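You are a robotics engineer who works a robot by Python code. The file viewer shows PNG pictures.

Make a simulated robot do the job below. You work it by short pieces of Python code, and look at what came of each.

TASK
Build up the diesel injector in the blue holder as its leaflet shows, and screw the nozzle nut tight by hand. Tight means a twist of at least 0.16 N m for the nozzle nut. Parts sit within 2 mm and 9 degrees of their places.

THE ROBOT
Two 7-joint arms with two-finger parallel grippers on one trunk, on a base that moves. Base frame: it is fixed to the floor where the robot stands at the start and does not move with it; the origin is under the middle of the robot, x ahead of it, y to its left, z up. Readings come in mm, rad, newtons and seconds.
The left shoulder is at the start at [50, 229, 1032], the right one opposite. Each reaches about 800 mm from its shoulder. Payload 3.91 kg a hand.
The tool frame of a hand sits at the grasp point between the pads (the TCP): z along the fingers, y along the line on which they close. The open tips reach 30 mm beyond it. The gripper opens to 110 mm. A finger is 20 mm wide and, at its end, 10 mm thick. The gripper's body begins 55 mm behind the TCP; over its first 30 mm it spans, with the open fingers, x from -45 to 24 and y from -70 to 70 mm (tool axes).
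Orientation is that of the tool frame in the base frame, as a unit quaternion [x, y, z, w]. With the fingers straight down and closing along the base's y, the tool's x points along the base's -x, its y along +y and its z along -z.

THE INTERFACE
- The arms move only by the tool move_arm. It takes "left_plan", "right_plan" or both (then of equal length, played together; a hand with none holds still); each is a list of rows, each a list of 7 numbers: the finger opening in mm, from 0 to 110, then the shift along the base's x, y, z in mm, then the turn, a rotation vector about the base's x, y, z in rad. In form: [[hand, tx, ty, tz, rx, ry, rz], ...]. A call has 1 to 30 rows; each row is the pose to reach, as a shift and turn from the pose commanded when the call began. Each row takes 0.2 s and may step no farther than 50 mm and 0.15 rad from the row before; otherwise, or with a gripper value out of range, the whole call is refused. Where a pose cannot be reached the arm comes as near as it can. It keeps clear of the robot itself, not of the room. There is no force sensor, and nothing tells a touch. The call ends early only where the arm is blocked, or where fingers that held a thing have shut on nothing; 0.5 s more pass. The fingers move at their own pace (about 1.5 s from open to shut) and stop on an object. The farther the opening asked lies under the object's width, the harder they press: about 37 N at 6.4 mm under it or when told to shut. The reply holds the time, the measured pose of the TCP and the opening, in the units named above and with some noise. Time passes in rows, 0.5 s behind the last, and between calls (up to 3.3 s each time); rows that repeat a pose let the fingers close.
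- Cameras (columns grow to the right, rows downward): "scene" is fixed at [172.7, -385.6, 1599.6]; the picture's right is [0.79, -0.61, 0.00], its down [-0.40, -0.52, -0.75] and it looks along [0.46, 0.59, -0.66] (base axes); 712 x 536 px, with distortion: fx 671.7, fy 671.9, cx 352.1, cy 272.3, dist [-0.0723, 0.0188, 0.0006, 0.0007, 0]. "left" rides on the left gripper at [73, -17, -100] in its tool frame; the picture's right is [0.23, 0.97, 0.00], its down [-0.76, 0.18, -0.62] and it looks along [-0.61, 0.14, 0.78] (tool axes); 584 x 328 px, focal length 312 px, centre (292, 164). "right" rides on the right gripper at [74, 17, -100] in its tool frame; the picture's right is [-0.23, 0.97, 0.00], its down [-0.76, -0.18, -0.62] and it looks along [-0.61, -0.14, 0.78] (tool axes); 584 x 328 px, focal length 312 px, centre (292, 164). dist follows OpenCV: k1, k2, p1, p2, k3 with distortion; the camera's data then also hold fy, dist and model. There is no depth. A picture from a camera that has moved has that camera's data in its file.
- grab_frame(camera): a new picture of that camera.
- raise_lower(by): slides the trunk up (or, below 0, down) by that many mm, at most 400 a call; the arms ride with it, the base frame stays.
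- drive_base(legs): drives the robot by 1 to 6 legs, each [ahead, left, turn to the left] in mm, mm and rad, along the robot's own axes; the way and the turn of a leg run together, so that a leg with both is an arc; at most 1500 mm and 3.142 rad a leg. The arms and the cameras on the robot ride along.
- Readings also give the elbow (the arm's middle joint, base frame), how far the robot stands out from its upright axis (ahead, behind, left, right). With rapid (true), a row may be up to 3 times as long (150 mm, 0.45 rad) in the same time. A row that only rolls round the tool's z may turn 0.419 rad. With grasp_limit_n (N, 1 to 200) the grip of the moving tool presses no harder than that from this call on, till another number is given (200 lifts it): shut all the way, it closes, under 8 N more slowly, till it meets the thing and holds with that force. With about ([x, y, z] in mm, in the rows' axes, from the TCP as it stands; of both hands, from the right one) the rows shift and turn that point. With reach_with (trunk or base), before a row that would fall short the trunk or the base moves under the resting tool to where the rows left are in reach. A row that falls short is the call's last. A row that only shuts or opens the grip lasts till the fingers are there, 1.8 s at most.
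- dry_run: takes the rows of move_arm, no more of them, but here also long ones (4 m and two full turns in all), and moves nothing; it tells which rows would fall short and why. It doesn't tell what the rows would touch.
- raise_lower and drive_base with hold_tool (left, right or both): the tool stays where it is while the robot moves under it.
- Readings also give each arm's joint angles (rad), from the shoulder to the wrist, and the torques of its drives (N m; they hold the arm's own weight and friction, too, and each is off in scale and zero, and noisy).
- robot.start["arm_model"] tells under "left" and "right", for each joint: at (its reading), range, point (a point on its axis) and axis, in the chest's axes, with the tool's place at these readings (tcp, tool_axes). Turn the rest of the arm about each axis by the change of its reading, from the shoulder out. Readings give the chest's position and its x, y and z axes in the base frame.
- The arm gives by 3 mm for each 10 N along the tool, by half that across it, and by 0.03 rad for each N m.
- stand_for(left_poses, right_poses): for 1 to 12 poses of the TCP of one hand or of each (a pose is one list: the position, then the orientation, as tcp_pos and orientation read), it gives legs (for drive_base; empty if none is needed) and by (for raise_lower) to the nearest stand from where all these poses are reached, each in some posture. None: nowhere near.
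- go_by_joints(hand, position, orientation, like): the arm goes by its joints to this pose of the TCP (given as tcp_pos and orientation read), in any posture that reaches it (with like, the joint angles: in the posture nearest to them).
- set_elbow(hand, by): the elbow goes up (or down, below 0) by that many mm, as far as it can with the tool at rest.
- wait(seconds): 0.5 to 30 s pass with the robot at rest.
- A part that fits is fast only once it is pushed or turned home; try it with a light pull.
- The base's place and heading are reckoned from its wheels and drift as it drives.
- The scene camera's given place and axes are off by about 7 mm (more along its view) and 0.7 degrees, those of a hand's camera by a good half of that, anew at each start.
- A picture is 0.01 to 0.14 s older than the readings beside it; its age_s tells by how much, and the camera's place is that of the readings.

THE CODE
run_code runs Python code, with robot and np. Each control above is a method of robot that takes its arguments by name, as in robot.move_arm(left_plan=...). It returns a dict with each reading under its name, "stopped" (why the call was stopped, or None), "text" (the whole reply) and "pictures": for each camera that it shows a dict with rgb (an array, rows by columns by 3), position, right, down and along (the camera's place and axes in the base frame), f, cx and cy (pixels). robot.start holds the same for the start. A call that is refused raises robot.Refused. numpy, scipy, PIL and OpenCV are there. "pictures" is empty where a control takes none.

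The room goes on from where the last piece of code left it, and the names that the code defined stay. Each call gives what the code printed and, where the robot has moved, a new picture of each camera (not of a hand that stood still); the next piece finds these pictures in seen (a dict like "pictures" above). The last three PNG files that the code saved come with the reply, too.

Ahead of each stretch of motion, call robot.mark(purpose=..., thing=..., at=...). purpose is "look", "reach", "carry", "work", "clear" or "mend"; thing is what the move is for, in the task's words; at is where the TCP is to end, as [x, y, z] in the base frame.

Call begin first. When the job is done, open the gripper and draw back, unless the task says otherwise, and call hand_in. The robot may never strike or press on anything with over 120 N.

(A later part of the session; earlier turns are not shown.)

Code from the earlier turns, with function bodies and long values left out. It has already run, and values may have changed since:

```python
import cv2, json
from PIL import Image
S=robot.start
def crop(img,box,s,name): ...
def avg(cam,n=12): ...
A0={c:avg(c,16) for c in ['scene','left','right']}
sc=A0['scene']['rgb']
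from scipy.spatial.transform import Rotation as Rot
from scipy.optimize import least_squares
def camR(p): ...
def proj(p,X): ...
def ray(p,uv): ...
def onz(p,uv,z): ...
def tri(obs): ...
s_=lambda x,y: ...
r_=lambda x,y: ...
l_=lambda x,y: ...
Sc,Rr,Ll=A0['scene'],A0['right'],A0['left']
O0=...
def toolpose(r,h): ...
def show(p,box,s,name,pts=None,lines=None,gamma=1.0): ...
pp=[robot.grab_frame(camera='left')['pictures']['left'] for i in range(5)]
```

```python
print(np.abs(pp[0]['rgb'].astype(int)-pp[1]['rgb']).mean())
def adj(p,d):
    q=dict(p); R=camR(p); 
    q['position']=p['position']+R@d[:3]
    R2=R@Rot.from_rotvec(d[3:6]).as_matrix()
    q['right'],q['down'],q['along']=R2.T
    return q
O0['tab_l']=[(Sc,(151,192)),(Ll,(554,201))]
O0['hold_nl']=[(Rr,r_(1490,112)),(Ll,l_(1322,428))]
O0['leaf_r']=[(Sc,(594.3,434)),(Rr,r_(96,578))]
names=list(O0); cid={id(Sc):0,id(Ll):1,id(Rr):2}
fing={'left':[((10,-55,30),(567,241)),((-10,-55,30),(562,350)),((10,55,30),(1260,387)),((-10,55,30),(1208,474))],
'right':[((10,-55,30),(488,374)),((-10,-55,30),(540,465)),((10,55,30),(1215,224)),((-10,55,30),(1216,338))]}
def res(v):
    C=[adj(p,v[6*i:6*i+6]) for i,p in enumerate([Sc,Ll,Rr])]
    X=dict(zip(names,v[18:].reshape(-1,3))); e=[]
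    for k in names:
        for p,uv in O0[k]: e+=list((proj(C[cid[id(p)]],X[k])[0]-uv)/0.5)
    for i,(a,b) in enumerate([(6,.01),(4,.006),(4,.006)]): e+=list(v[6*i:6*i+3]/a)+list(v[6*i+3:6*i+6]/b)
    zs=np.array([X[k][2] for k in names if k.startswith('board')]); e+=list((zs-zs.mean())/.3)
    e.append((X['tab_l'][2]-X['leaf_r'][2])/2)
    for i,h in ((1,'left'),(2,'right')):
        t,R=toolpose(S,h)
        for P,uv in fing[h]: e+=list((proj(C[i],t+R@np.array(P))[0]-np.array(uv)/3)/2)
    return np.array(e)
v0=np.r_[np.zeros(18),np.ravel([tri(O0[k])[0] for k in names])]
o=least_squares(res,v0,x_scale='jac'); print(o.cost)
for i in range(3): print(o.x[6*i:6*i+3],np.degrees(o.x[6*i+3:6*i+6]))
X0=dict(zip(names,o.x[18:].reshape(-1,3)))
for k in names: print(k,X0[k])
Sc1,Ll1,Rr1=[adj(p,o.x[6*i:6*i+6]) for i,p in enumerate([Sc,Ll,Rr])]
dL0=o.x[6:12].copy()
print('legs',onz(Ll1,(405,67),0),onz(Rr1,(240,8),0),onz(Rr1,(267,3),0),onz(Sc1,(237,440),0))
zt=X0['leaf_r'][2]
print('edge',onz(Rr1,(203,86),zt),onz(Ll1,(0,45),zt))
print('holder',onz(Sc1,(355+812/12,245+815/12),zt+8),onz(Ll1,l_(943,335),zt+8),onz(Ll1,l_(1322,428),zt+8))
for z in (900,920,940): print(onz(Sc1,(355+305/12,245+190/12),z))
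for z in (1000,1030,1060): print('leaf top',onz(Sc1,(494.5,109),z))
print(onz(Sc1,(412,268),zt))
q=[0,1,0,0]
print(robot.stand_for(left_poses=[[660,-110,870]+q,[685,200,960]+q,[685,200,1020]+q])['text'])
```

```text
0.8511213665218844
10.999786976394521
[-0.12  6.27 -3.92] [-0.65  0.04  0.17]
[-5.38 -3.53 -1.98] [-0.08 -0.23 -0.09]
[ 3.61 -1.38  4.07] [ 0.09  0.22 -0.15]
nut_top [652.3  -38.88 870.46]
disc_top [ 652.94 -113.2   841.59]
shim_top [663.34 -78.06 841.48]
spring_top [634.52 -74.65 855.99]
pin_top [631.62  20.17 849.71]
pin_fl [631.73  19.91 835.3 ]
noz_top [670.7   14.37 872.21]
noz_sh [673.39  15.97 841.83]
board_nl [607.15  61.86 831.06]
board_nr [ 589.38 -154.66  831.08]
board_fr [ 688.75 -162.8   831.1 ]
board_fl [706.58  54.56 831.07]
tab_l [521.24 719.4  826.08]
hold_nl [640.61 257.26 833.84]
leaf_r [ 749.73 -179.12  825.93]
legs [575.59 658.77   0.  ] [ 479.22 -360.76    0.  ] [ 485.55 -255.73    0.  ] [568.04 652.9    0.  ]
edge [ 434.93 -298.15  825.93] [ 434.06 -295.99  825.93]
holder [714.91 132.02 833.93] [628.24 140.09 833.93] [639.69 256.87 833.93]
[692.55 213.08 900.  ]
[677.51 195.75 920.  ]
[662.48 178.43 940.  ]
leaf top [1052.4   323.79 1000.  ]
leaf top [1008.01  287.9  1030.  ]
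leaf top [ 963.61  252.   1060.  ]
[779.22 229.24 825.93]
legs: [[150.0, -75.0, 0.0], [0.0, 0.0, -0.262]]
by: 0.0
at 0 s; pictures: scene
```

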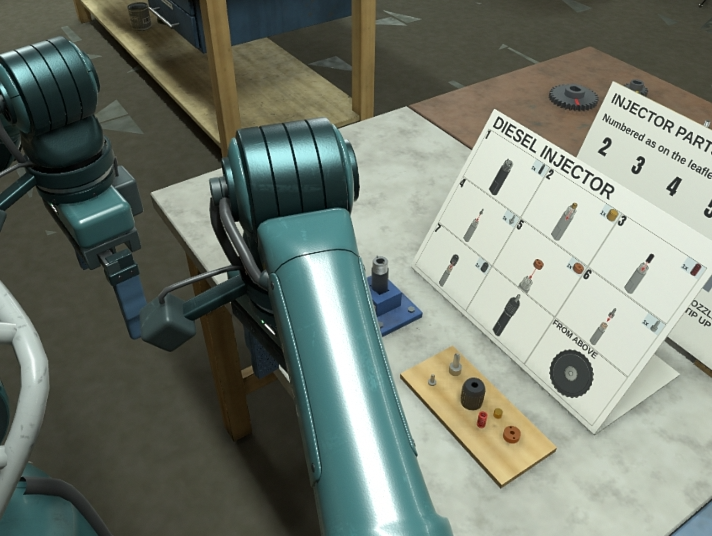

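```python
AM=S['arm_model']
def fk(h,q):
    m=AM[h]; R=np.eye(3); t=np.zeros(3); pts=[]
    for i in range(7):
        a=np.array(m['axis'][i]);a/=np.linalg.norm(a);p=np.array(m['point'][i])
        pts.append(R@p+t)
        Ri=Rot.from_rotvec(a*(q[i]-m['at'][i])).as_matrix()
        t=R@(p-Ri@p)+t; R=R@Ri
    return R@np.array(m['tcp'])+t, R@np.array(m['tool_axes']).T, np.array(pts)
R0=np.diag([-1.,1,-1])
def Rz(a): return Rot.from_rotvec([0,0,a]).as_matrix()
def ik(h,P,R,q0):
    rg=np.array(AM[h]['range'])
    def f(q):
        t,Rq,_=fk(h,q); return np.r_[t-P,300*Rot.from_matrix(Rq@R.T).as_rotvec(),1.0*(q-q0)]
    o=least_squares(f,np.clip(q0,rg[:,0]+.01,rg[:,1]-.01),bounds=(rg[:,0],rg[:,1]))
    return o.x,np.linalg.norm(o.fun[:6])
for base,hd,up in [((140,-90),-.262,0),((140,-90),-.262,120),((175,-80),-.09,120)]:
    c=np.array([*base,1034+up]); Rb=Rz(hd); print(base,hd,up)
    for P,ps in [((663,-78,866),-55),((653,-113,863),-90),((677,195,955),-90),((677,195,1010),0),((632,20,870),0)]:
        q,e=ik('left',Rb.T@(np.array(P)-c),Rb.T@Rz(np.radians(ps))@R0,np.array(AM['left']['at']))
        print('  ',P,ps,q,round(e,2),Rb@fk('left',q)[2][3]+c)
    pr=np.array([[212,-370,1251],[327,-131,1396],[327,-131,1280],[254,-114,1306],[327,-70,1176],[327,-190,1176]])-[0,0,1034]
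    print(proj(Sc1,pr@Rb.T+c).round().tolist())
# finger profile (front face x=10) from the left picture
t,R=toolpose(S,'left')
for uv in [(567,241),(525,228),(500,237),(465,268),(440,313),(390,312),(325,392),(200,527),(345,582)]:
    d=R.T@ray(Ll1,np.array(uv)/3); c=R.T@(Ll1['position']-t); print(uv,c+d*(10-c[0])/d[0])
print('dowels',onz(Sc1,(355+268/12,245+140/12),922),onz(Sc1,(355+340/12,245+215/12),922))
print('holes',onz(Sc1,s_(958,873),841.5),onz(Sc1,s_(990,980),841.5))
```

```text
(140, -90) -0.262 0
   (663, -78, 866) -55 [ 1.76  0.58 -1.76  1.57 -1.42  1.48 -2.87] 0.01 [ 544.53  197.3  1079.68]
   (653, -113, 863) -90 [ 1.74  0.5  -1.74  1.79 -1.57  1.46 -3.  ] 78.94 [ 550.22  173.66 1077.05]
   (677, 195, 955) -90 [ 1.53  1.1  -1.13  2.14 -1.47  2.01 -3.  ] 201.08 [ 469.5   335.63 1036.06]
   (677, 195, 1010) 0 [ 2.06  1.16 -1.7   1.54 -1.38  1.9  -2.48] 0.01 [ 441.5   352.14 1098.76]
   (632, 20, 870) 0 [ 1.81  0.91 -1.8   1.86 -1.44  1.5  -1.95] 0.01 [ 502.11  290.5  1079.32]
[[762.0, 1146.0], [670.0, 267.0], [606.0, 418.0], [488.0, 410.0], [518.0, 439.0], [622.0, 587.0]]
(140, -90) -0.262 120
   (663, -78, 866) -55 [ 1.58  0.54 -1.9   1.52 -1.54  1.25 -2.86] 0.01 [ 551.1   184.44 1150.83]
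   (653, -113, 863) -90 [ 1.83  0.34 -2.28  1.73 -1.57  0.93 -3.  ] 65.47 [ 551.44  129.22 1217.76]
   (677, 195, 955) -90 [ 2.19  0.97 -2.57  2.15 -1.89  1.1  -3.  ] 170.08 [ 465.75  318.93 1246.92]
   (677, 195, 1010) 0 [ 1.88  1.25 -1.81  1.67 -1.47  1.61 -2.47] 0.01 [ 430.92  367.1  1185.06]
   (632, 20, 870) 0 [ 1.61  0.87 -1.93  1.81 -1.62  1.25 -1.93] 0.01 [ 513.33  279.14 1155.81]
[[1066.0, 1316.0], [775.0, 6.0], [673.0, 260.0], [527.0, 233.0], [550.0, 327.0], [688.0, 488.0]]
(175, -80) -0.09 120
   (663, -78, 866) -55 [ 1.58  0.29 -1.9   1.45 -1.53  1.25 -2.86] 0.01 [ 553.11  185.8  1149.4 ]
   (653, -113, 863) -90 [ 1.77  0.13 -2.17  1.67 -1.57  0.98 -3.  ] 66.51 [ 551.74  140.97 1205.34]
   (677, 195, 955) -90 [ 2.19  0.73 -2.57  2.15 -1.85  0.94 -3.  ] 153.25 [ 466.7   322.12 1279.06]
   (677, 195, 1010) 0 [ 1.85  1.02 -1.79  1.68 -1.43  1.57 -2.41] 0.01 [ 440.78  381.   1198.17]
   (632, 20, 870) 0 [ 1.6   0.62 -1.91  1.77 -1.61  1.25 -1.89] 0.01 [ 522.69  283.58 1154.86]
[[989.0, 709.0], [712.0, -68.0], [642.0, 154.0], [534.0, 135.0], [532.0, 240.0], [671.0, 347.0]]
(567, 241) [ 10.   -54.59  28.6 ]
(525, 228) [ 10.   -60.87  29.87]
(500, 237) [ 10.   -63.05  25.56]
(465, 268) [ 10.   -64.27  14.99]
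(440, 313) [ 10.   -63.18   2.97]
(390, 312) [ 10.   -68.25   1.04]
(325, 392) [ 10.   -67.9  -16.51]
(200, 527) [ 10.   -68.55 -38.34]
(345, 582) [ 10.   -55.09 -41.97]
dowels [678.49 204.45 922.  ] [676.44 187.57 922.  ]
holes [ 658.02 -106.05  841.5 ] [ 648.69 -120.32  841.5 ]
at 0 s; pictures: none, as the robot has not moved
```

```python
robot.mark(purpose="reach",thing="injector parts on the board",at=[435,10,1187])
r=robot.drive_base(legs=[[159,-48,-0.15]])
print(r['text']); last=r
print(r['pictures'].keys())
```

```text
time_s: 1.7
left_tcp_pos: [437.8, 8.3, 1186.7]
left_orientation: [0.075, 0.997, 0.0, 0.0]
left_finger_gap: 109.9
left_joint angles: [2.382, 0.546, -1.316, 1.738, -0.686, 2.011, -1.639]
left_joint torques: [8.01, -0.23, 3.97, -3.55, 0.1, 0.08, -0.13]
left_elbow: [442.3, 272.9, 1236.4]
right_tcp_pos: [458.8, -239.7, 1204.7]
right_orientation: [0.075, 0.997, 0.001, 0.0]
right_finger_gap: 110.0
right_joint angles: [2.506, 0.543, -1.593, 1.536, -0.73, 2.011, -1.958]
right_joint torques: [7.61, -1.01, 3.46, -2.74, 0.11, 0.02, -0.01]
right_elbow: [310.2, -459.2, 1253.0]
trunk travel left (down, up): [-252.0, 251.0]
robot x, y, heading: [155.9, -58.1, -0.153]
stands out: [372.0, 295.0, 438.0, 434.0]
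chest position: [155.9, -59.0, 1032.0]
chest axes: [[0.9886, -0.1509, -0.0004], [0.1509, 0.9886, 0.0002], [0.0004, -0.0003, 1.0]]
dict_keys([])
at 2 s; pictures: scene, right, left
```

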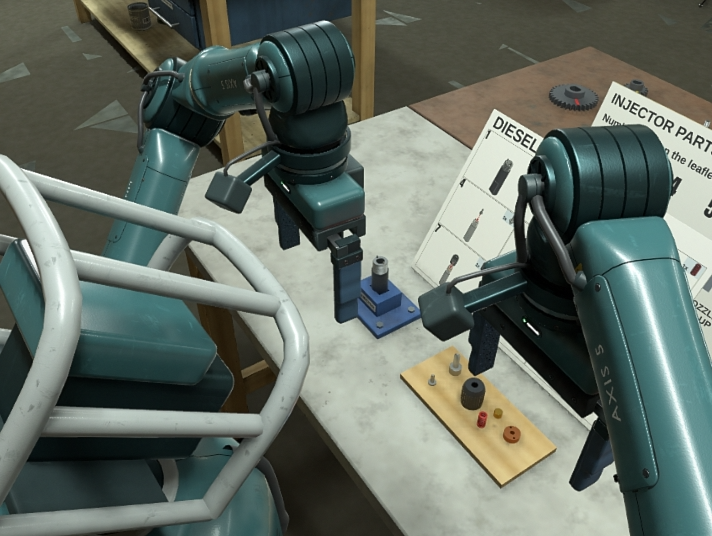

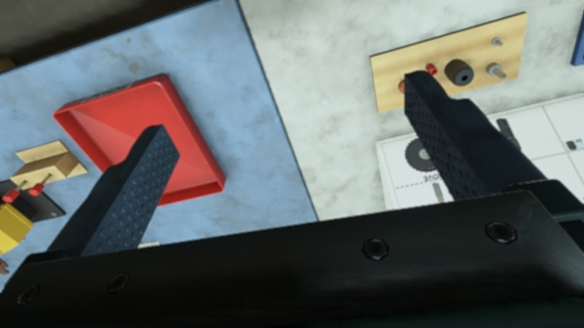

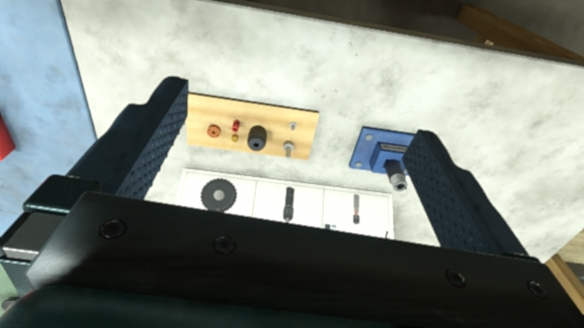

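```python
V={}; VS={}; LOG=[]
def snap(name,n=6,scene=True):
    p=avg('left',n); p['r']={k:v for k,v in last.items() if k not in('pictures',)}; V[name]=p
    if scene: VS[name]=avg('scene',n)
    t,R=toolpose(last,'left')
    print(name,'cam in tool',R.T@(p['position']-t),np.round(R.T@camR(p),4)[:,2].tolist())
    return p
p=snap('v1',10)
print(p['position'],seen['left']['position'])
A1r=avg('right',10)
show(p,(170,85,430,200),6,'a.png')
show(VS['v1'],(345,245,430,345),11,'b.png')
# free room for the fingers round the shim as a function of the closing direction
obs={'disc':(X0['disc_top'][:2],12),'spring':(X0['spring_top'][:2],6.2),'nut':(X0['nut_top'][:2],17)}
def clear(c,az,gap,obs,th=10):
    u=np.array([np.cos(az),np.sin(az)]);w=np.array([-u[1],u[0]]);out={}
    for k,(o,rad) in obs.items():
        T=14 if k=='nut' else th
        a=abs((o-c)@u);b=abs((o-c)@w)
        out[k]=round(float(np.hypot(max(a-gap/2-T,gap/2-a,0),max(b-10,0))-rad),1)
    return out
for az in range(0,180,10): print(az,clear(X0['shim_top'][:2],np.radians(az),20,obs))
```

```text
v1 cam in tool [ 75.02 -16.21 -99.1 ] [-0.6065, 0.1414, 0.7825]
[ 361.2    3.5 1285.8] [ 361.2    3.5 1285.8]
0 {'disc': 13.1, 'spring': 2.6, 'nut': 12.2}
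10 {'disc': 10.8, 'spring': 1.6, 'nut': 14.1}
20 {'disc': 7.5, 'spring': 0.5, 'nut': 14.4}
30 {'disc': 4.6, 'spring': 1.9, 'nut': 12.5}
40 {'disc': 2.7, 'spring': 4.9, 'nut': 10.1}
50 {'disc': 2.4, 'spring': 8.1, 'nut': 6.6}
60 {'disc': 3.6, 'spring': 10.5, 'nut': 2.7}
70 {'disc': 4.6, 'spring': 12.4, 'nut': -0.5}
80 {'disc': 4.4, 'spring': 14.5, 'nut': -2.2}
90 {'disc': 3.1, 'spring': 13.7, 'nut': -1.8}
100 {'disc': 2.3, 'spring': 11.7, 'nut': -0.5}
110 {'disc': 3.1, 'spring': 9.7, 'nut': -0.4}
120 {'disc': 5.4, 'spring': 7.1, 'nut': -1.5}
130 {'disc': 8.6, 'spring': 3.8, 'nut': -2.3}
140 {'disc': 11.6, 'spring': 1.1, 'nut': -0.9}
150 {'disc': 13.7, 'spring': 0.6, 'nut': 2.1}
160 {'disc': 15.7, 'spring': 2.1, 'nut': 6.0}
170 {'disc': 15.1, 'spring': 2.8, 'nut': 9.7}
at 2 s; pictures: a.png, b.png
```

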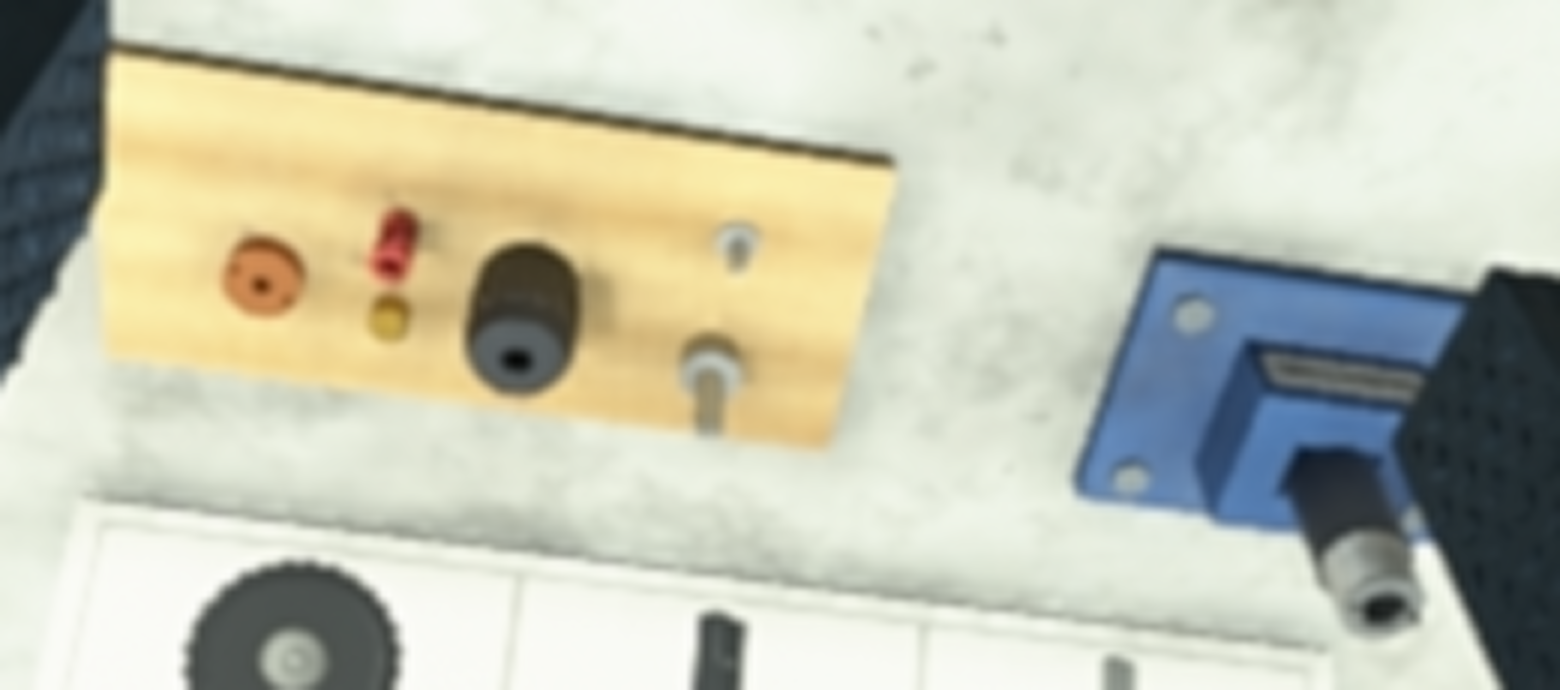

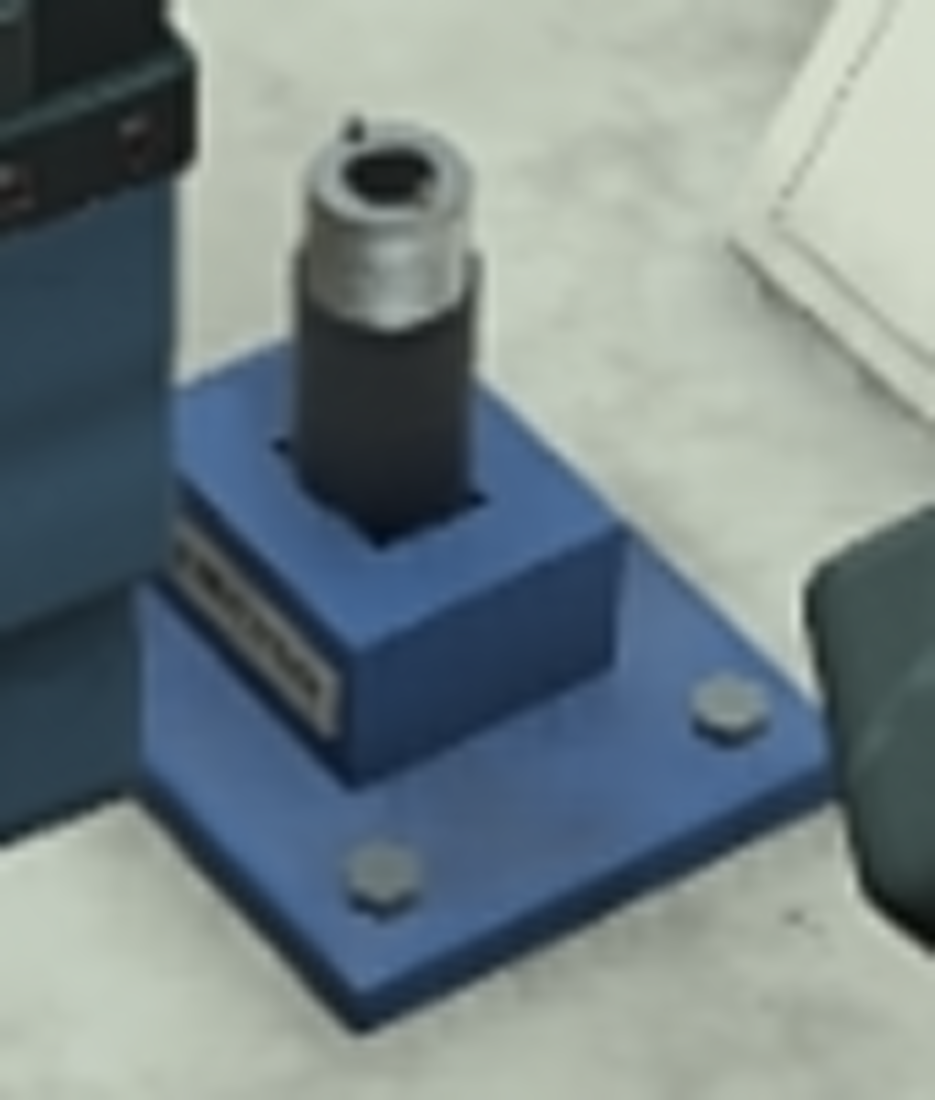

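```python
rt=np.array([0.2267,0.974,0.]);rt/=np.linalg.norm(rt)
al=np.array([-0.6228*rt[1],0.6228*rt[0],0.7824]);al/=np.linalg.norm(al)
M=np.stack([rt,np.cross(al,rt),al],1); Cn=np.array([73.4,-17.0,-99.8])
def hand(p):
    U,_,Wt=np.linalg.svd(camR(p)); R=U@Wt@M.T
    return p['position']-R@Cn,R
def ang(R):
    D=R@R0.T; ps=np.arctan2(D[1,0]-D[0,1],D[0,0]+D[1,1]); return np.degrees(ps),np.degrees(Rot.from_matrix(D@Rz(-ps)).as_rotvec()[:2])
print(hand(V['v1'])[0],ang(hand(V['v1'])[1]),hand(A0['left'])[0],ang(hand(A0['left'])[1]))
cmd={'p':hand(V['v1'])[0].copy(),'psi':ang(hand(V['v1'])[1])[0],'g':110.}
def path(wps,step=35.,rstep=7.5,rnd=25.,ease=(True,True),minrows=1):
    W=np.array([[*cmd['p'],cmd['psi']]]+[list(w) for w in wps],float)
    pts=[W[0]]
    for i in range(1,len(W)-1):
        a,b=W[i-1]-W[i],W[i+1]-W[i]; la,lb=np.linalg.norm(a[:3]),np.linalg.norm(b[:3])
        A=W[i]+a*min(rnd/la,.5);B=W[i]+b*min(rnd/lb,.5)
        pts+=[(1-t)**2*A+2*t*(1-t)*W[i]+t*t*B for t in np.linspace(0,1,12)]
    pts=np.array(pts+[W[-1]]); d=np.diff(pts,axis=0)
    c=np.r_[0,np.cumsum(np.maximum(np.linalg.norm(d[:,:3],axis=1)/step,np.abs(d[:,3])/rstep)+1e-9)]
    n=minrows
    while True:
        v=np.ones(n)
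        for i,f in enumerate((.3,.65)):
            if i<n and ease[0]: v[i]=min(v[i],f)
            if i<n and ease[1]: v[-1-i]=min(v[-1-i],f)
        if v.sum()>=c[-1]: break
        n+=1
    s=np.cumsum(v)/v.sum()*c[-1]
    return np.stack([np.interp(s,c,pts[:,k]) for k in range(4)],1)
def rows(P,g):
    g=np.broadcast_to(g,len(P))
    return [[float(gi),*map(float,p[:3]-cmd['p']),0.,0.,float(np.radians(p[3]-cmd['psi']))] for p,gi in zip(P,g)]
def play(P,g=None,**kw):
    global last
    P=np.array(P,float); g=cmd['g'] if g is None else g
    last=robot.move_arm(left_plan=rows(P,g),**kw)
    cmd['p']=P[-1,:3].copy();cmd['psi']=P[-1,3];cmd['g']=float(np.ravel(g)[-1])
    p=last['pictures'].get('left') or robot.grab_frame(camera='left')['pictures']['left']
    t,R=hand(p)
    LOG.append((dict(cmd),{k:v for k,v in last.items() if k!='pictures'},{k:v for k,v in p.items() if k!='rgb'}))
    print('t',last['time_s'],'stopped',last['stopped'],'rows',len(P),'cmd',cmd['p'],round(cmd['psi'],2),'| is',t,'err',t-cmd['p'],'ang',round(ang(R)[0],2),ang(R)[1],'gap',last['left_finger_gap'])
    print('   q',last['left_joint angles'],'tq',last['left_joint torques'],'chest',last['chest position'],'tcp',last['left_tcp_pos'])
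    if last['stopped']: print(last['text'])
    return last
P=path([[600,-55,1020,55],[663,-78,930,85],[663,-78,866,85]])
print(robot.dry_run(left_plan=rows(P,40))['text'])
print(robot.dry_run(left_plan=rows(np.array([[663,-78,930,85],[663,-78,866,85],[663,-78,990,85],[677,195,1025,85],[677,195,950,85]]),40))['text'])
```

```text
[ 436.31    9.36 1185.99] (np.float64(-8.56606938190755), array([-0.01,  0.  ])) [ 268.27  110.12 1187.23] (np.float64(0.1118033120212834), array([-0.07, -0.12]))
every row is in reach
every row is in reach
at 2 s; pictures: scene
```

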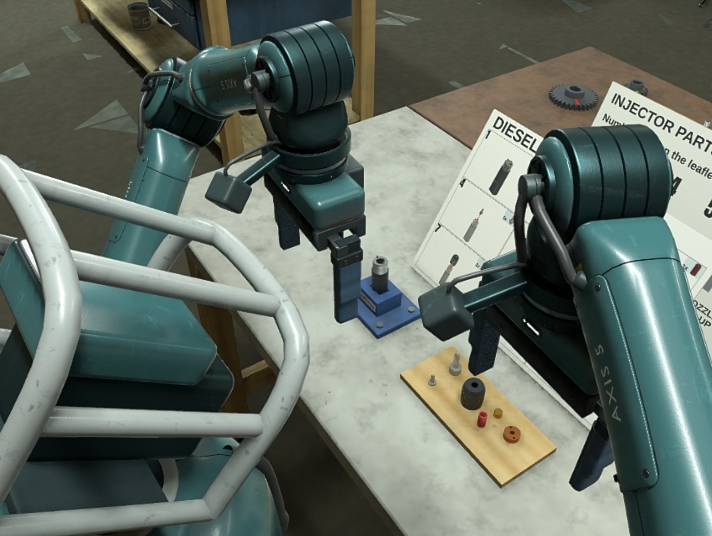

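```python
robot.mark(purpose="reach",thing="shim (part 2)",at=[663,-78,866])
P=path([[612,-60,1000,55]])
play(P,np.linspace(105,60,len(P)))
p=snap('v2',8)
show(p,(0,0,584,260),3,'a.png',pts=proj(adj(p,dL0),list(X0.values())))
```

```text
t 4.5 stopped None rows 11 cmd [ 612.  -60. 1000.] 55.0 | is [ 611.68  -59.91 1000.25] err [-0.32  0.09  0.25] ang 54.99 [-0.16 -0.11] gap 60.1
   q [2.18, 0.379, -1.885, 1.573, -1.011, 1.513, -0.942] tq [13.76, 1.45, 5.96, -2.66, 0.04, 0.04, -0.16] chest [156.2, -58.9, 1032.2] tcp [611.4, -61.3, 1001.0]
v2 cam in tool [ 72.15 -16.55 -99.01] [-0.6069, 0.1422, 0.782]
at 4 s; pictures: scene, left, a.png
```

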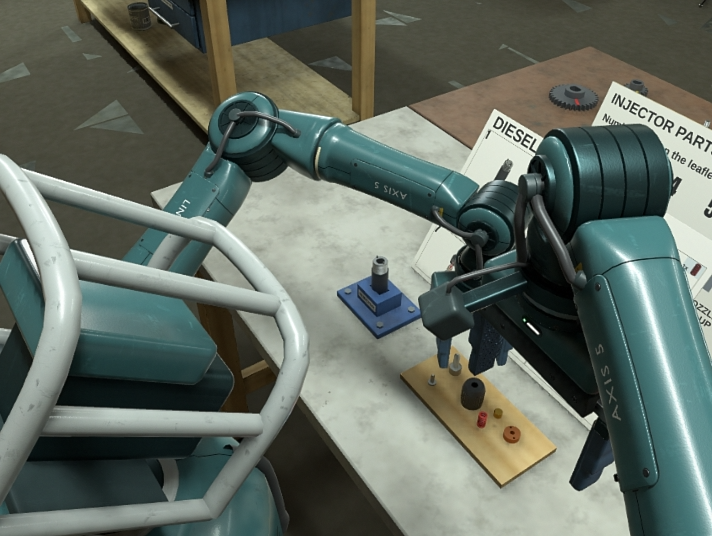

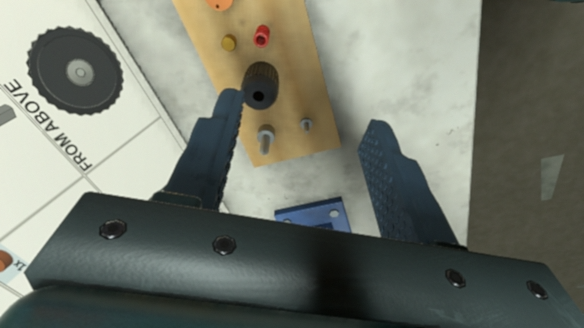

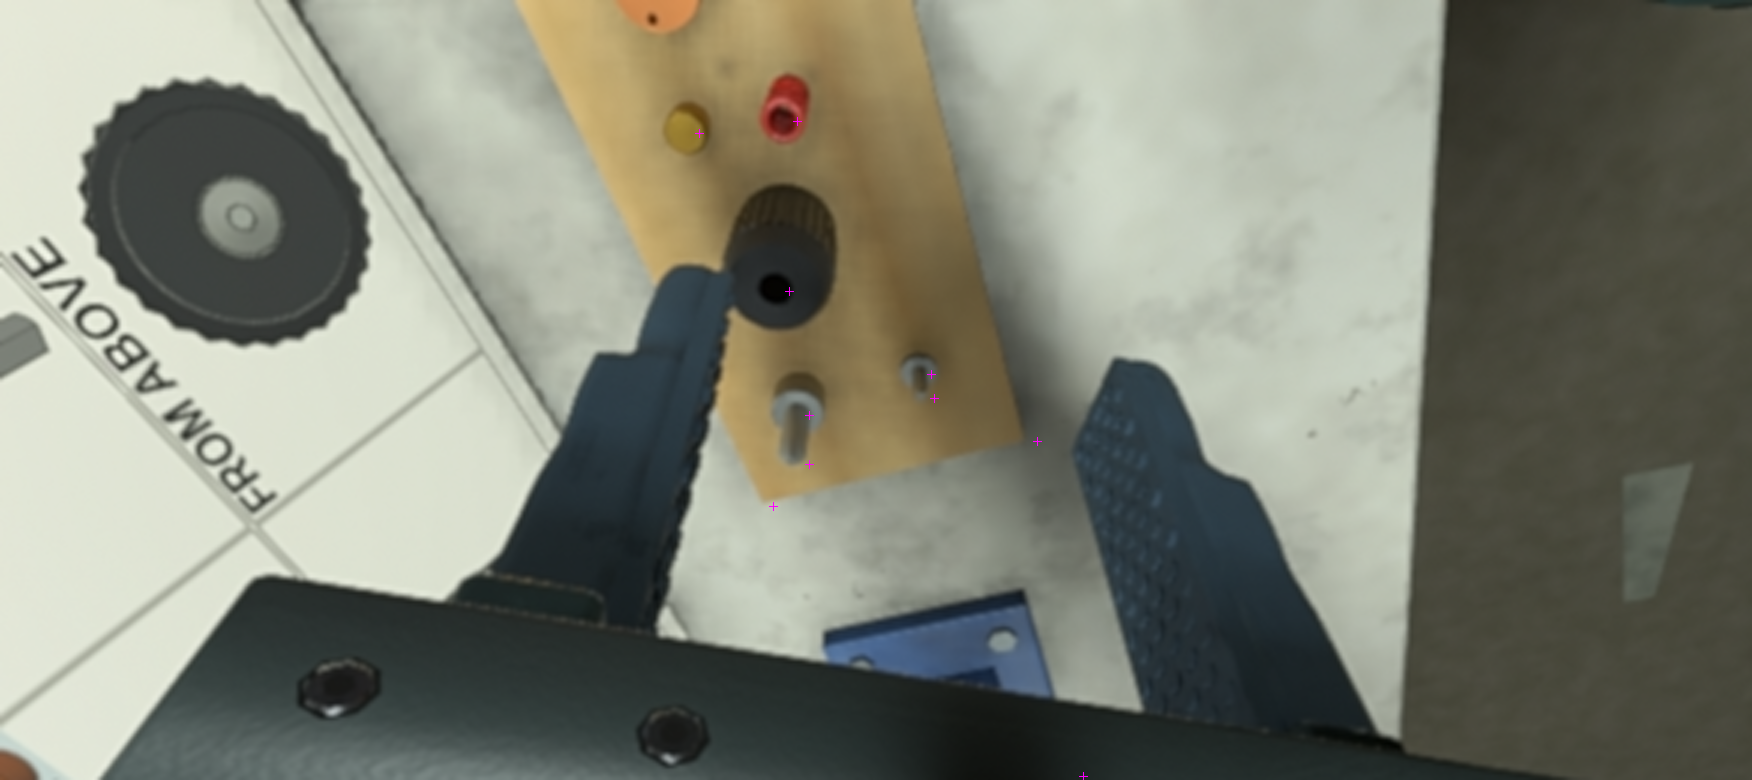

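```python
q=adj(V['v2'],dL0)
sh=onz(q,(685/3,132/3),841.5);print(sh)
P=path([[sh[0],sh[1],940,80],[sh[0],sh[1],908,85]],step=25)
play(P,np.linspace(55,30,len(P)))
p=snap('v3',8)
show(p,(150,0,450,220),5,'a.png')
```

```text
[666.72 -79.93 841.5 ]
t 6.3 stopped None rows 7 cmd [666.72 -79.93 908.  ] 85.0 | is [668.81 -79.04 908.59] err [2.09 0.88 0.59] ang 85.12 [ 0.1  -0.23] gap 30.4
   q [2.028, 0.251, -2.046, 1.393, -1.063, 1.337, -0.531] tq [14.99, 0.93, 5.57, -2.95, 0.13, 0.12, -0.06] chest [156.3, -59.0, 1032.4] tcp [666.6, -81.1, 908.2]
v3 cam in tool [  70.91  -19.13 -100.34] [-0.6046, 0.1421, 0.7838]
at 6 s; pictures: scene, left, a.png
```

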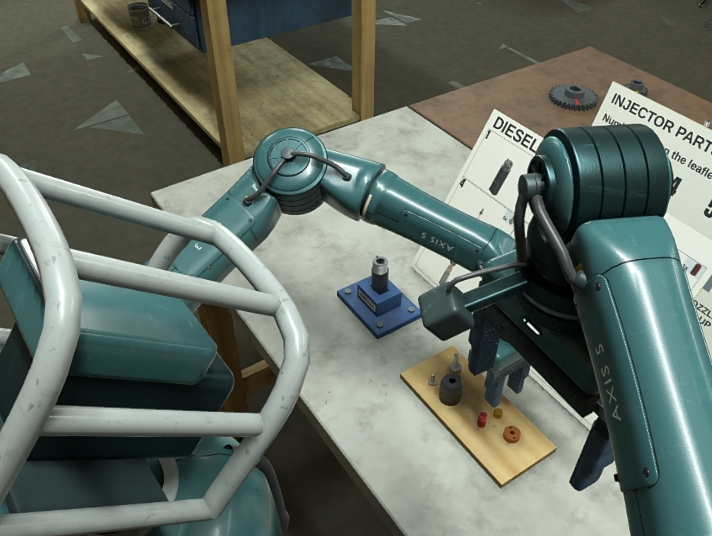

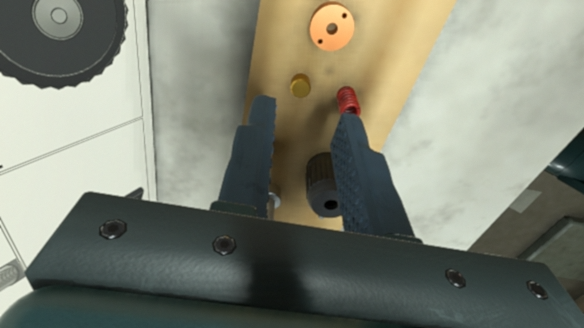

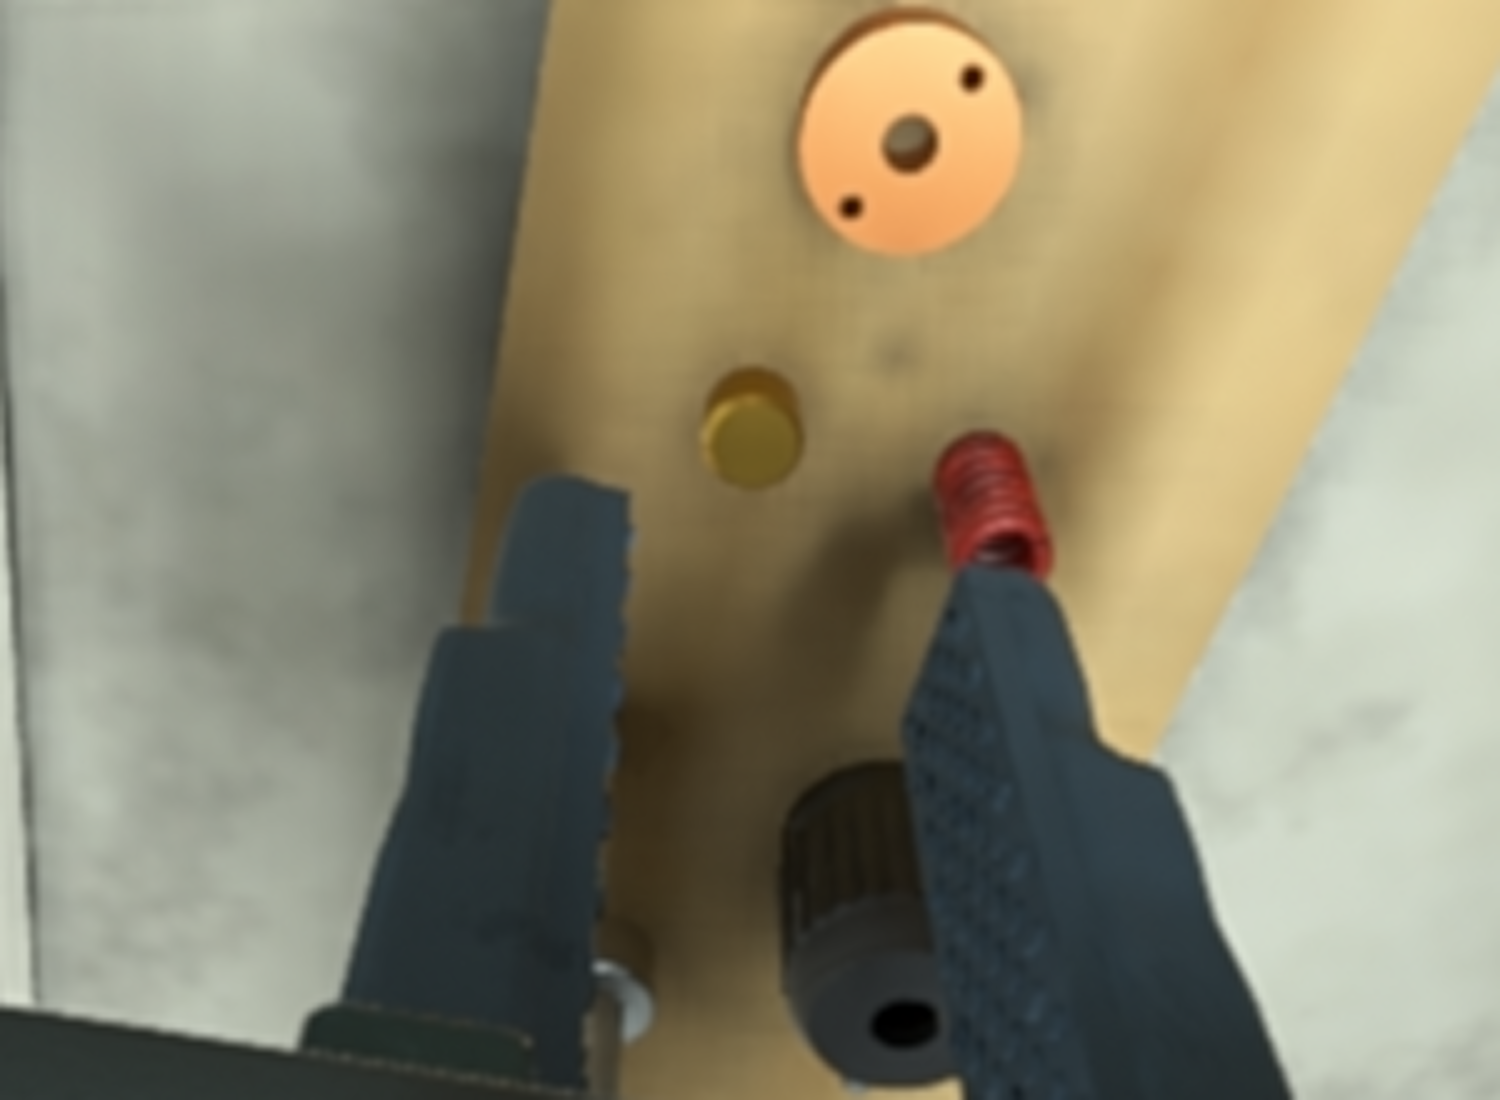

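```python
def tiles(items,name,half=14,s=12,cols=4,gamma=0.7):
    T=[]
    for lab,p,uv,*ex in items:
        x0=int(round(uv[0]))-half;y0=int(round(uv[1]))-half
        img=cv2.copyMakeBorder(np.asarray(p['rgb'],np.float32),100,100,100,100,cv2.BORDER_CONSTANT)
        lines=[np.array(L)+100 for L in ex[0]] if ex else None
        c=show({'rgb':img},(x0+100,y0+100,x0+100+2*half,y0+100+2*half),s,None,pts=None if ex else [np.array(uv)+100],lines=lines,gamma=gamma)
        cv2.putText(c,lab,(4,14),cv2.FONT_HERSHEY_SIMPLEX,.5,(255,0,0),1); c[-1]=0;c[:,-1]=0;T.append(c)
    while len(T)%cols: T.append(np.zeros_like(T[0]))
    Image.fromarray(np.vstack([np.hstack(T[i:i+cols]) for i in range(0,len(T),cols)])).save(name)
V['v0']=A0['left']
c3=lambda x,y:(150+x/5,y/5); c2=lambda x,y:(x/3,y/3); c1=lambda x,y:(170+x/6,85+y/6)
FO=[('v1',1,-1,c2(567,241)),('v0',-1,-1,c2(562,350)),('v1',1,1,c2(1258,387)),('v0',-1,1,c2(1208,474)),
('v2',1,-1,c2(733,273)),('v2',1,1,c2(1114,358)),('v2',-1,1,c2(1073,450)),
('v3',1,-1,c3(630,493)),('v3',1,1,c3(962,567)),('v3',-1,1,c3(903,722))]
tiles([(f'{v} {a} {b}',V[v],uv) for v,a,b,uv in FO],'a.png')
```

```text
at 6 s; pictures: a.png
```

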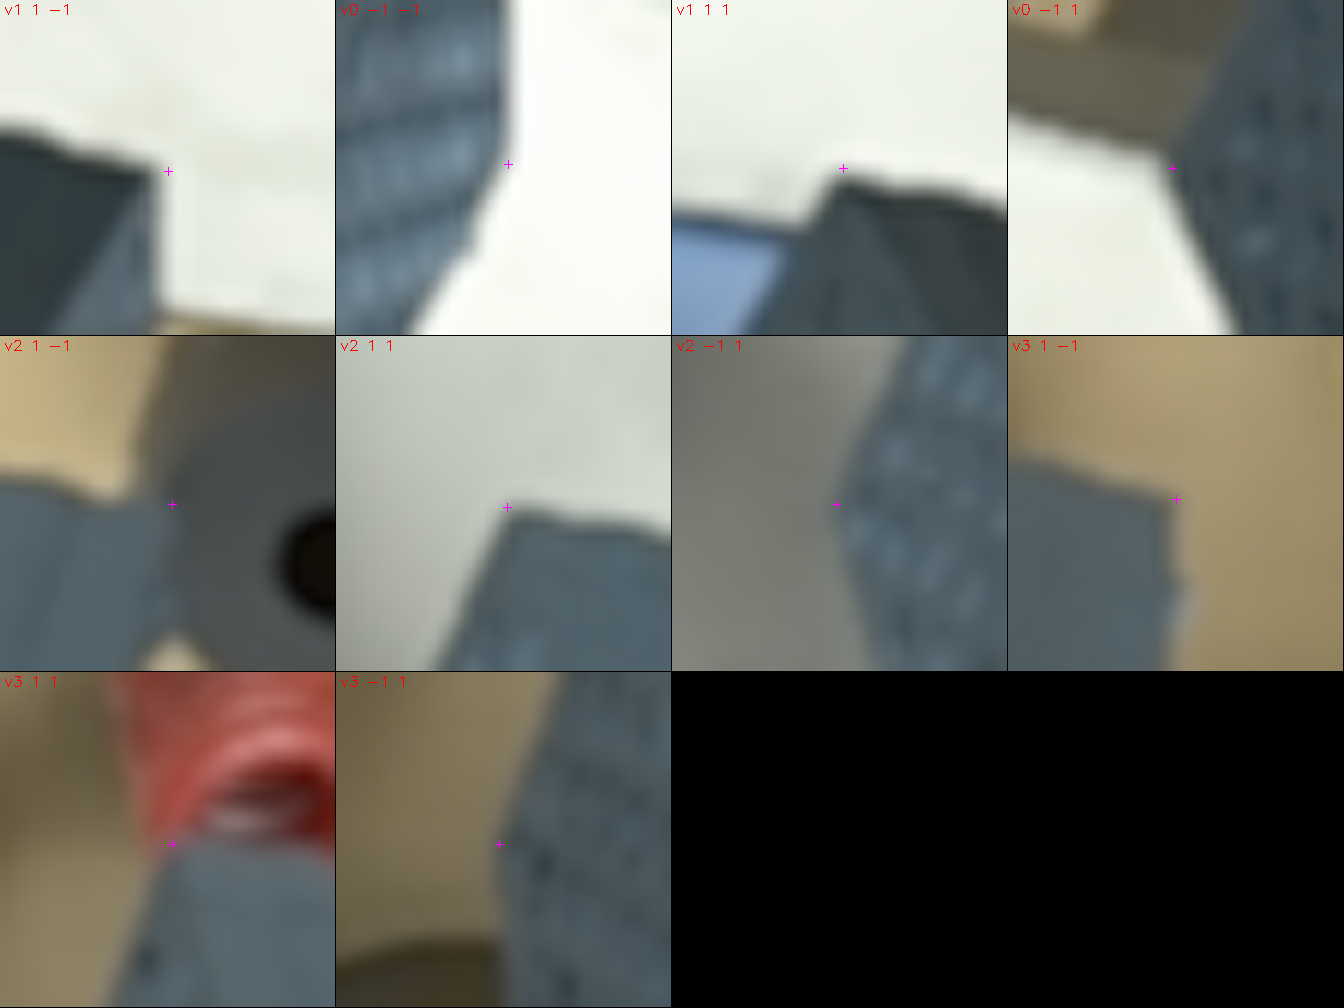

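```python
FO=[(v,a,b,np.array(uv,float)) for v,a,b,uv in FO]
FO[0][3][:]+=(-.6,-.3);FO[3][3][:]+=(-.5,-1);FO[2][3][:]+=(-.4,0)
GAP={'v0':110,'v1':110,'v2':60.1,'v3':30.3}
V['S']=dict(VS['v2']); V['S0']=A0['scene']
h_=lambda x,y:(345+x/11,245+y/11)
OB={
'nut_top':{'S':s_(597,448),'v0':l_(265,382),'v1':c1(516,358),'v2':c2(774,289),'v3':c3(905,1024)},
'disc_top':{'S':s_(972,927),'v1':c1(261,284),'v3':c3(910,143)},
'disc_h1':{'S':s_(958,873),'v1':c1(286,299),'v2':c2(652,19),'v3':c3(851,207)},
'disc_h2':{'S':s_(990,980),'v1':c1(236,269),'v3':c3(972,77)},
'shim_top':{'S':s_(833,717),'v1':c1(388,323),'v2':c2(685,132),'v3':c3(753,443)},
'spring_top':{'S':s_(682,745),'v0':l_(143,272),'v1':c1(390,264),'v2':c2(783,120),'v3':c3(1001,556)},
'pin_top':{'S':s_(179,352),'v0':l_(508,310),'v1':c1(737,267),'v2':c2(921,396)},
'pin_fl':{'S':s_(173,418),'v0':l_(518,276),'v1':c1(737,243),'v2':c2(919,374)},
'noz_top':{'S':s_(422,140),'v1':c1(711,433),'v2':c2(793,460)},
'noz_sh':{'S':s_(407,265),'v0':l_(489,392),'v1':c1(711,374),'v2':c2(798,412)},
'board_nl':{'S':(340+301/5,240+670/5),'v0':l_(681,227),'v1':c1(897,165),'v2':c2(1024,441)},
'board_fl':{'S':s_(378,55),'v1':c1(829,450),'v2':c2(764,503)},
'board_fr':{'S':(340+1083/5,240+1041/5),'v1':c1(103,357)},
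'knot':{'S':s_(793,858),'v2':c2(727,70),'v3':c3(895,354)},
'leaf_c':{'S':(410+643/4,90+1133/4),'v1':c1(295,660),'v2':c2(241,217),'v3':(60,16.5)},
'leaf_x1':{'S':(410+460/4,90+1094/4),'v1':c1(522,576),'v2':c2(483,351)},
'leaf_x2':{'S':(410+577/4,90+906/4),'v2':c2(252,526)},
'bolt_nr':{'S':h_(383,868),'v0':l_(972,392),'v1':c1(1194,316),'v2':c2(1002,641)},
'bolt_fr':{'S':h_(730,705),'v1':c1(1131,480)},
'plate_nr':{'S':h_(362,995),'v0':l_(945,335),'v1':c1(1161,260),'v2':c2(1026,602)},
'blk_nr':{'S':h_(355,655),'v1':c1(1260,387)},
'blk_fr':{'S':h_(626,524),'v1':c1(1215,520)},
'body_top':{'S':h_(390,173),'v1':c1(1384,607)},
}
def mount(d): return Cn+M@d[:3], M@Rot.from_rotvec(d[3:6]).as_matrix()
def mkcam(p,t,R,d):
    c,Mm=mount(d); q=dict(p); q['position']=t+R@c; q['right'],q['down'],q['along']=(R@Mm).T; q['t']=t;q['R']=R; return q
def BA(OB,extra=None,sp=.8,sr=.0017):
    views=sorted({v for o in OB.values() for v in o if v!='S'}); names=list(OB)
    H={v:hand(V[v]) for v in views}
    def un(x):
        d=x[:6];C={'S':adj(V['S'],x[6:12])}
        for i,v in enumerate(views):
            e=x[14+6*i:20+6*i]; C[v]=mkcam(V[v],H[v][0]+e[:3],Rot.from_rotvec(e[3:]).as_matrix()@H[v][1],d)
        return d,C,dict(zip(names,x[14+6*len(views):].reshape(-1,3)))
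    def res(x):
        d,C,X=un(x);e=[]
        for k in names:
            for v,uv in OB[k].items(): e+=list((proj(C[v],X[k])[0]-uv)/(.6 if k in('knot','noz_top','pin_top','spring_top') else .3))
        T=mkcam(V['v1'],np.zeros(3),np.eye(3),d)
        for v,a,b,uv in FO: e+=list((proj(T,[a*(10+x[12]),b*(GAP[v]/2+x[13]),30])[0]-uv)/.4)
        e+=list(d[:3]/5)+list(d[3:]/.007)+list(x[6:9]/8)+list(x[9:12]/.012)+[x[12]/1,x[13]/.5]
        for i,v in enumerate(views):
            e+=list(x[14+6*i:20+6*i]/([4,4,sp,sr,sr,.006] if v=='v0' else [sp]*3+[sr]*3))
        for grp in (['board_nl','board_fl','board_fr','knot'],['disc_top','disc_h1','disc_h2'],['bolt_nr','bolt_fr'],['blk_nr','blk_fr']):
            z=np.array([X[k][2] for k in grp]);e+=list((z-z.mean())/.1)
        for a,b in (('pin_top','pin_fl'),('noz_top','noz_sh')): e+=list((X[a]-X[b])[:2]/.3)
        return np.array(e)
    x0=np.r_[dL0,np.zeros(8+6*len(views)),np.ravel([tri([(V[v],uv) for v,uv in OB[k].items()])[0] for k in names])]
    o=least_squares(res,x0,x_scale='jac',loss='soft_l1'); d,C,X=un(o.x)
    sd=np.sqrt(np.diag(np.linalg.inv(o.jac.T@o.jac)))
    print('cost',o.cost,'n',len(o.fun)-len(x0)); print('d',d[:3],np.degrees(d[3:]),'sd',sd[:3],np.degrees(sd[3:6]),'fing',o.x[12:14],'cam',mount(d)[0])
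    for i,v in enumerate(views): print(v,o.x[14+6*i:17+6*i],np.degrees(o.x[17+6*i:20+6*i]),C[v]['t'])
    for k in names: print(k,X[k],{v:np.round(proj(C[v],X[k])[0]-uv,1).tolist() for v,uv in OB[k].items()})
    T=mkcam(V['v1'],np.zeros(3),np.eye(3),d)
    print([np.round(proj(T,[a*(10+o.x[12]),b*(GAP[v]/2+o.x[13]),30])[0]-uv,1).tolist() for v,a,b,uv in FO])
    return d,C,X
dL,C,X=BA(OB)
def fkw(r):
    t,R,_=fk('left',r['left_joint angles']); A=Rz(-0.151); return A@t+[156.1,-59,1032.2],A@R
for v in ('v1','v2','v3'):
    t,R=fkw(V[v]['r']); print(v,'fk',t,ang(R),'cam',hand(V[v])[0],'read',V[v]['r']['left_tcp_pos'],'BA',C[v]['t'],ang(C[v]['R']))
```

```text
cost 155.53344813992948 n 118
d [-6.   -1.68 -3.76] [ 0.03 -0.09 -0.13] sd [0.46 0.43 0.62] [0.16 0.16 0.11] fing [-0.57  0.93] cam [  75.6   -23.67 -101.7 ]
v0 [ 0.12 -1.07  0.2 ] [-0.02 -0.01  0.2 ] [ 268.4   109.06 1187.43]
v1 [0.76 0.32 0.12] [ 0.09 -0.02 -0.03] [ 437.07    9.68 1186.12]
v2 [0.03 0.22 0.21] [-0.02 -0.04  0.03] [ 611.71  -59.69 1000.47]
v3 [-0.84 -0.46 -0.75] [-0.02 -0.01  0.01] [667.96 -79.5  907.84]
nut_top [646.83 -41.66 881.63] {'S': [-2.6, -1.6], 'v0': [-3.7, 0.8], 'v1': [-2.6, -0.0], 'v2': [9.3, 0.3], 'v3': [-0.1, -15.9]}
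disc_top [ 658.39 -113.88  836.91] {'S': [0.2, 0.0], 'v1': [0.1, 0.1], 'v3': [0.0, 0.0]}
disc_h1 [ 663.18 -106.6   836.91] {'S': [-0.0, 0.1], 'v1': [0.4, 0.2], 'v2': [-0.1, 0.1], 'v3': [0.1, -0.1]}
disc_h2 [ 653.6  -121.08  836.92] {'S': [-0.0, 0.1], 'v1': [-0.2, -0.1], 'v3': [-0.1, 0.1]}
shim_top [669.23 -78.11 836.76] {'S': [0.1, 0.1], 'v1': [0.2, 0.2], 'v2': [0.0, 0.1], 'v3': [0.1, -0.1]}
spring_top [640.06 -74.76 850.84] {'S': [0.1, 0.5], 'v0': [0.8, -0.4], 'v1': [0.1, 0.2], 'v2': [-0.7, -0.1], 'v3': [0.2, 0.4]}
pin_top [635.97  20.53 847.3 ] {'S': [0.1, -0.0], 'v0': [0.0, 0.0], 'v1': [0.1, 0.4], 'v2': [-0.1, -0.2]}
pin_fl [636.02  20.49 833.37] {'S': [0.0, -0.5], 'v0': [0.1, 0.0], 'v1': [0.1, 0.0], 'v2': [0.1, -0.4]}
noz_top [677.86  16.19 867.12] {'S': [0.2, 0.1], 'v1': [-0.1, -0.2], 'v2': [-0.3, 0.1]}
noz_sh [677.93  16.15 839.6 ] {'S': [-0.2, -0.1], 'v0': [-0.0, -0.1], 'v1': [0.1, 0.2], 'v2': [0.1, -0.1]}
board_nl [611.5   63.01 828.13] {'S': [0.0, -0.1], 'v0': [0.1, 0.0], 'v1': [0.1, 0.5], 'v2': [0.1, -0.8]}
board_fl [711.32  55.21 828.13] {'S': [-0.3, -0.1], 'v1': [0.1, -0.1], 'v2': [-0.2, -0.1]}
board_fr [ 692.38 -164.97  828.13] {'S': [0.2, -0.1], 'v1': [0.1, -0.7]}
knot [653.24 -87.33 828.12] {'S': [0.2, -0.1], 'v2': [-0.7, -0.5], 'v3': [0.2, 1.0]}
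leaf_c [ 781.08 -108.1   863.56] {'S': [0.1, 0.1], 'v1': [-0.3, 0.0], 'v2': [0.3, -0.1], 'v3': [-0.1, 0.1]}
leaf_x1 [768.35 -39.35 830.98] {'S': [-0.7, -0.1], 'v1': [-0.0, -0.3], 'v2': [-0.3, -0.0]}
leaf_x2 [805.97 -45.62 911.28] {'S': [0.1, 0.7], 'v2': [0.0, 0.2]}
bolt_nr [648.44 153.93 835.41] {'S': [0.4, 0.1], 'v0': [0.1, -0.1], 'v1': [-0.0, -0.1], 'v2': [0.0, 0.3]}
bolt_fr [709.34 148.49 835.41] {'S': [0.1, -0.2], 'v1': [-0.1, -0.3]}
plate_nr [634.11 142.16 828.76] {'S': [-0.1, -0.0], 'v0': [-0.1, -0.1], 'v1': [-0.1, -0.3], 'v2': [-0.2, 0.3]}
blk_nr [655.64 170.35 859.61] {'S': [0.1, 0.8], 'v1': [0.3, 0.2]}
blk_fr [704.59 168.45 859.6 ] {'S': [-0.2, -0.1], 'v1': [-0.2, 0.1]}
body_top [682.71 197.29 919.1 ] {'S': [-0.0, 0.1], 'v1': [0.0, 0.1]}
[[-0.1, -0.0], [-0.0, -0.4], [-0.0, 0.1], [-0.1, 1.5], [-0.2, 0.9], [0.3, -0.3], [0.1, -0.2], [0.2, 0.1], [-0.1, -0.6], [-0.2, 0.0]]
v1 fk [ 436.66    9.67 1187.31] (np.float64(-8.523795594424175), array([-0.08, -0.08])) cam [ 436.31    9.36 1185.99] read [437.8, 8.3, 1186.7] BA [ 437.07    9.68 1186.12] (np.float64(-8.597683333197727), array([ 0.07, -0.01]))
v2 fk [ 611.66  -60.14 1000.61] (np.float64(55.03975258801003), array([-0.22, -0.15])) cam [ 611.68  -59.91 1000.25] read [611.4, -61.3, 1001.0] BA [ 611.71  -59.69 1000.47] (np.float64(55.025228636946565), array([-0.18, -0.15]))
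v3 fk [666.73 -79.99 908.28] (np.float64(85.13230423244498), array([ 0.13, -0.17])) cam [668.81 -79.04 908.59] read [666.6, -81.1, 908.2] BA [667.96 -79.5  907.84] (np.float64(85.13518395890495), array([ 0.08, -0.24]))
at 6 s; pictures: none, as the robot has not moved
```

```python
a=show(VS['v2'],(400,330,540,460),6,None);b=show(VS['v3'],(400,330,540,460),6,None)
Image.fromarray(np.hstack([a,b])).save('a.png')
```

```text
at 6 s; pictures: a.png
```

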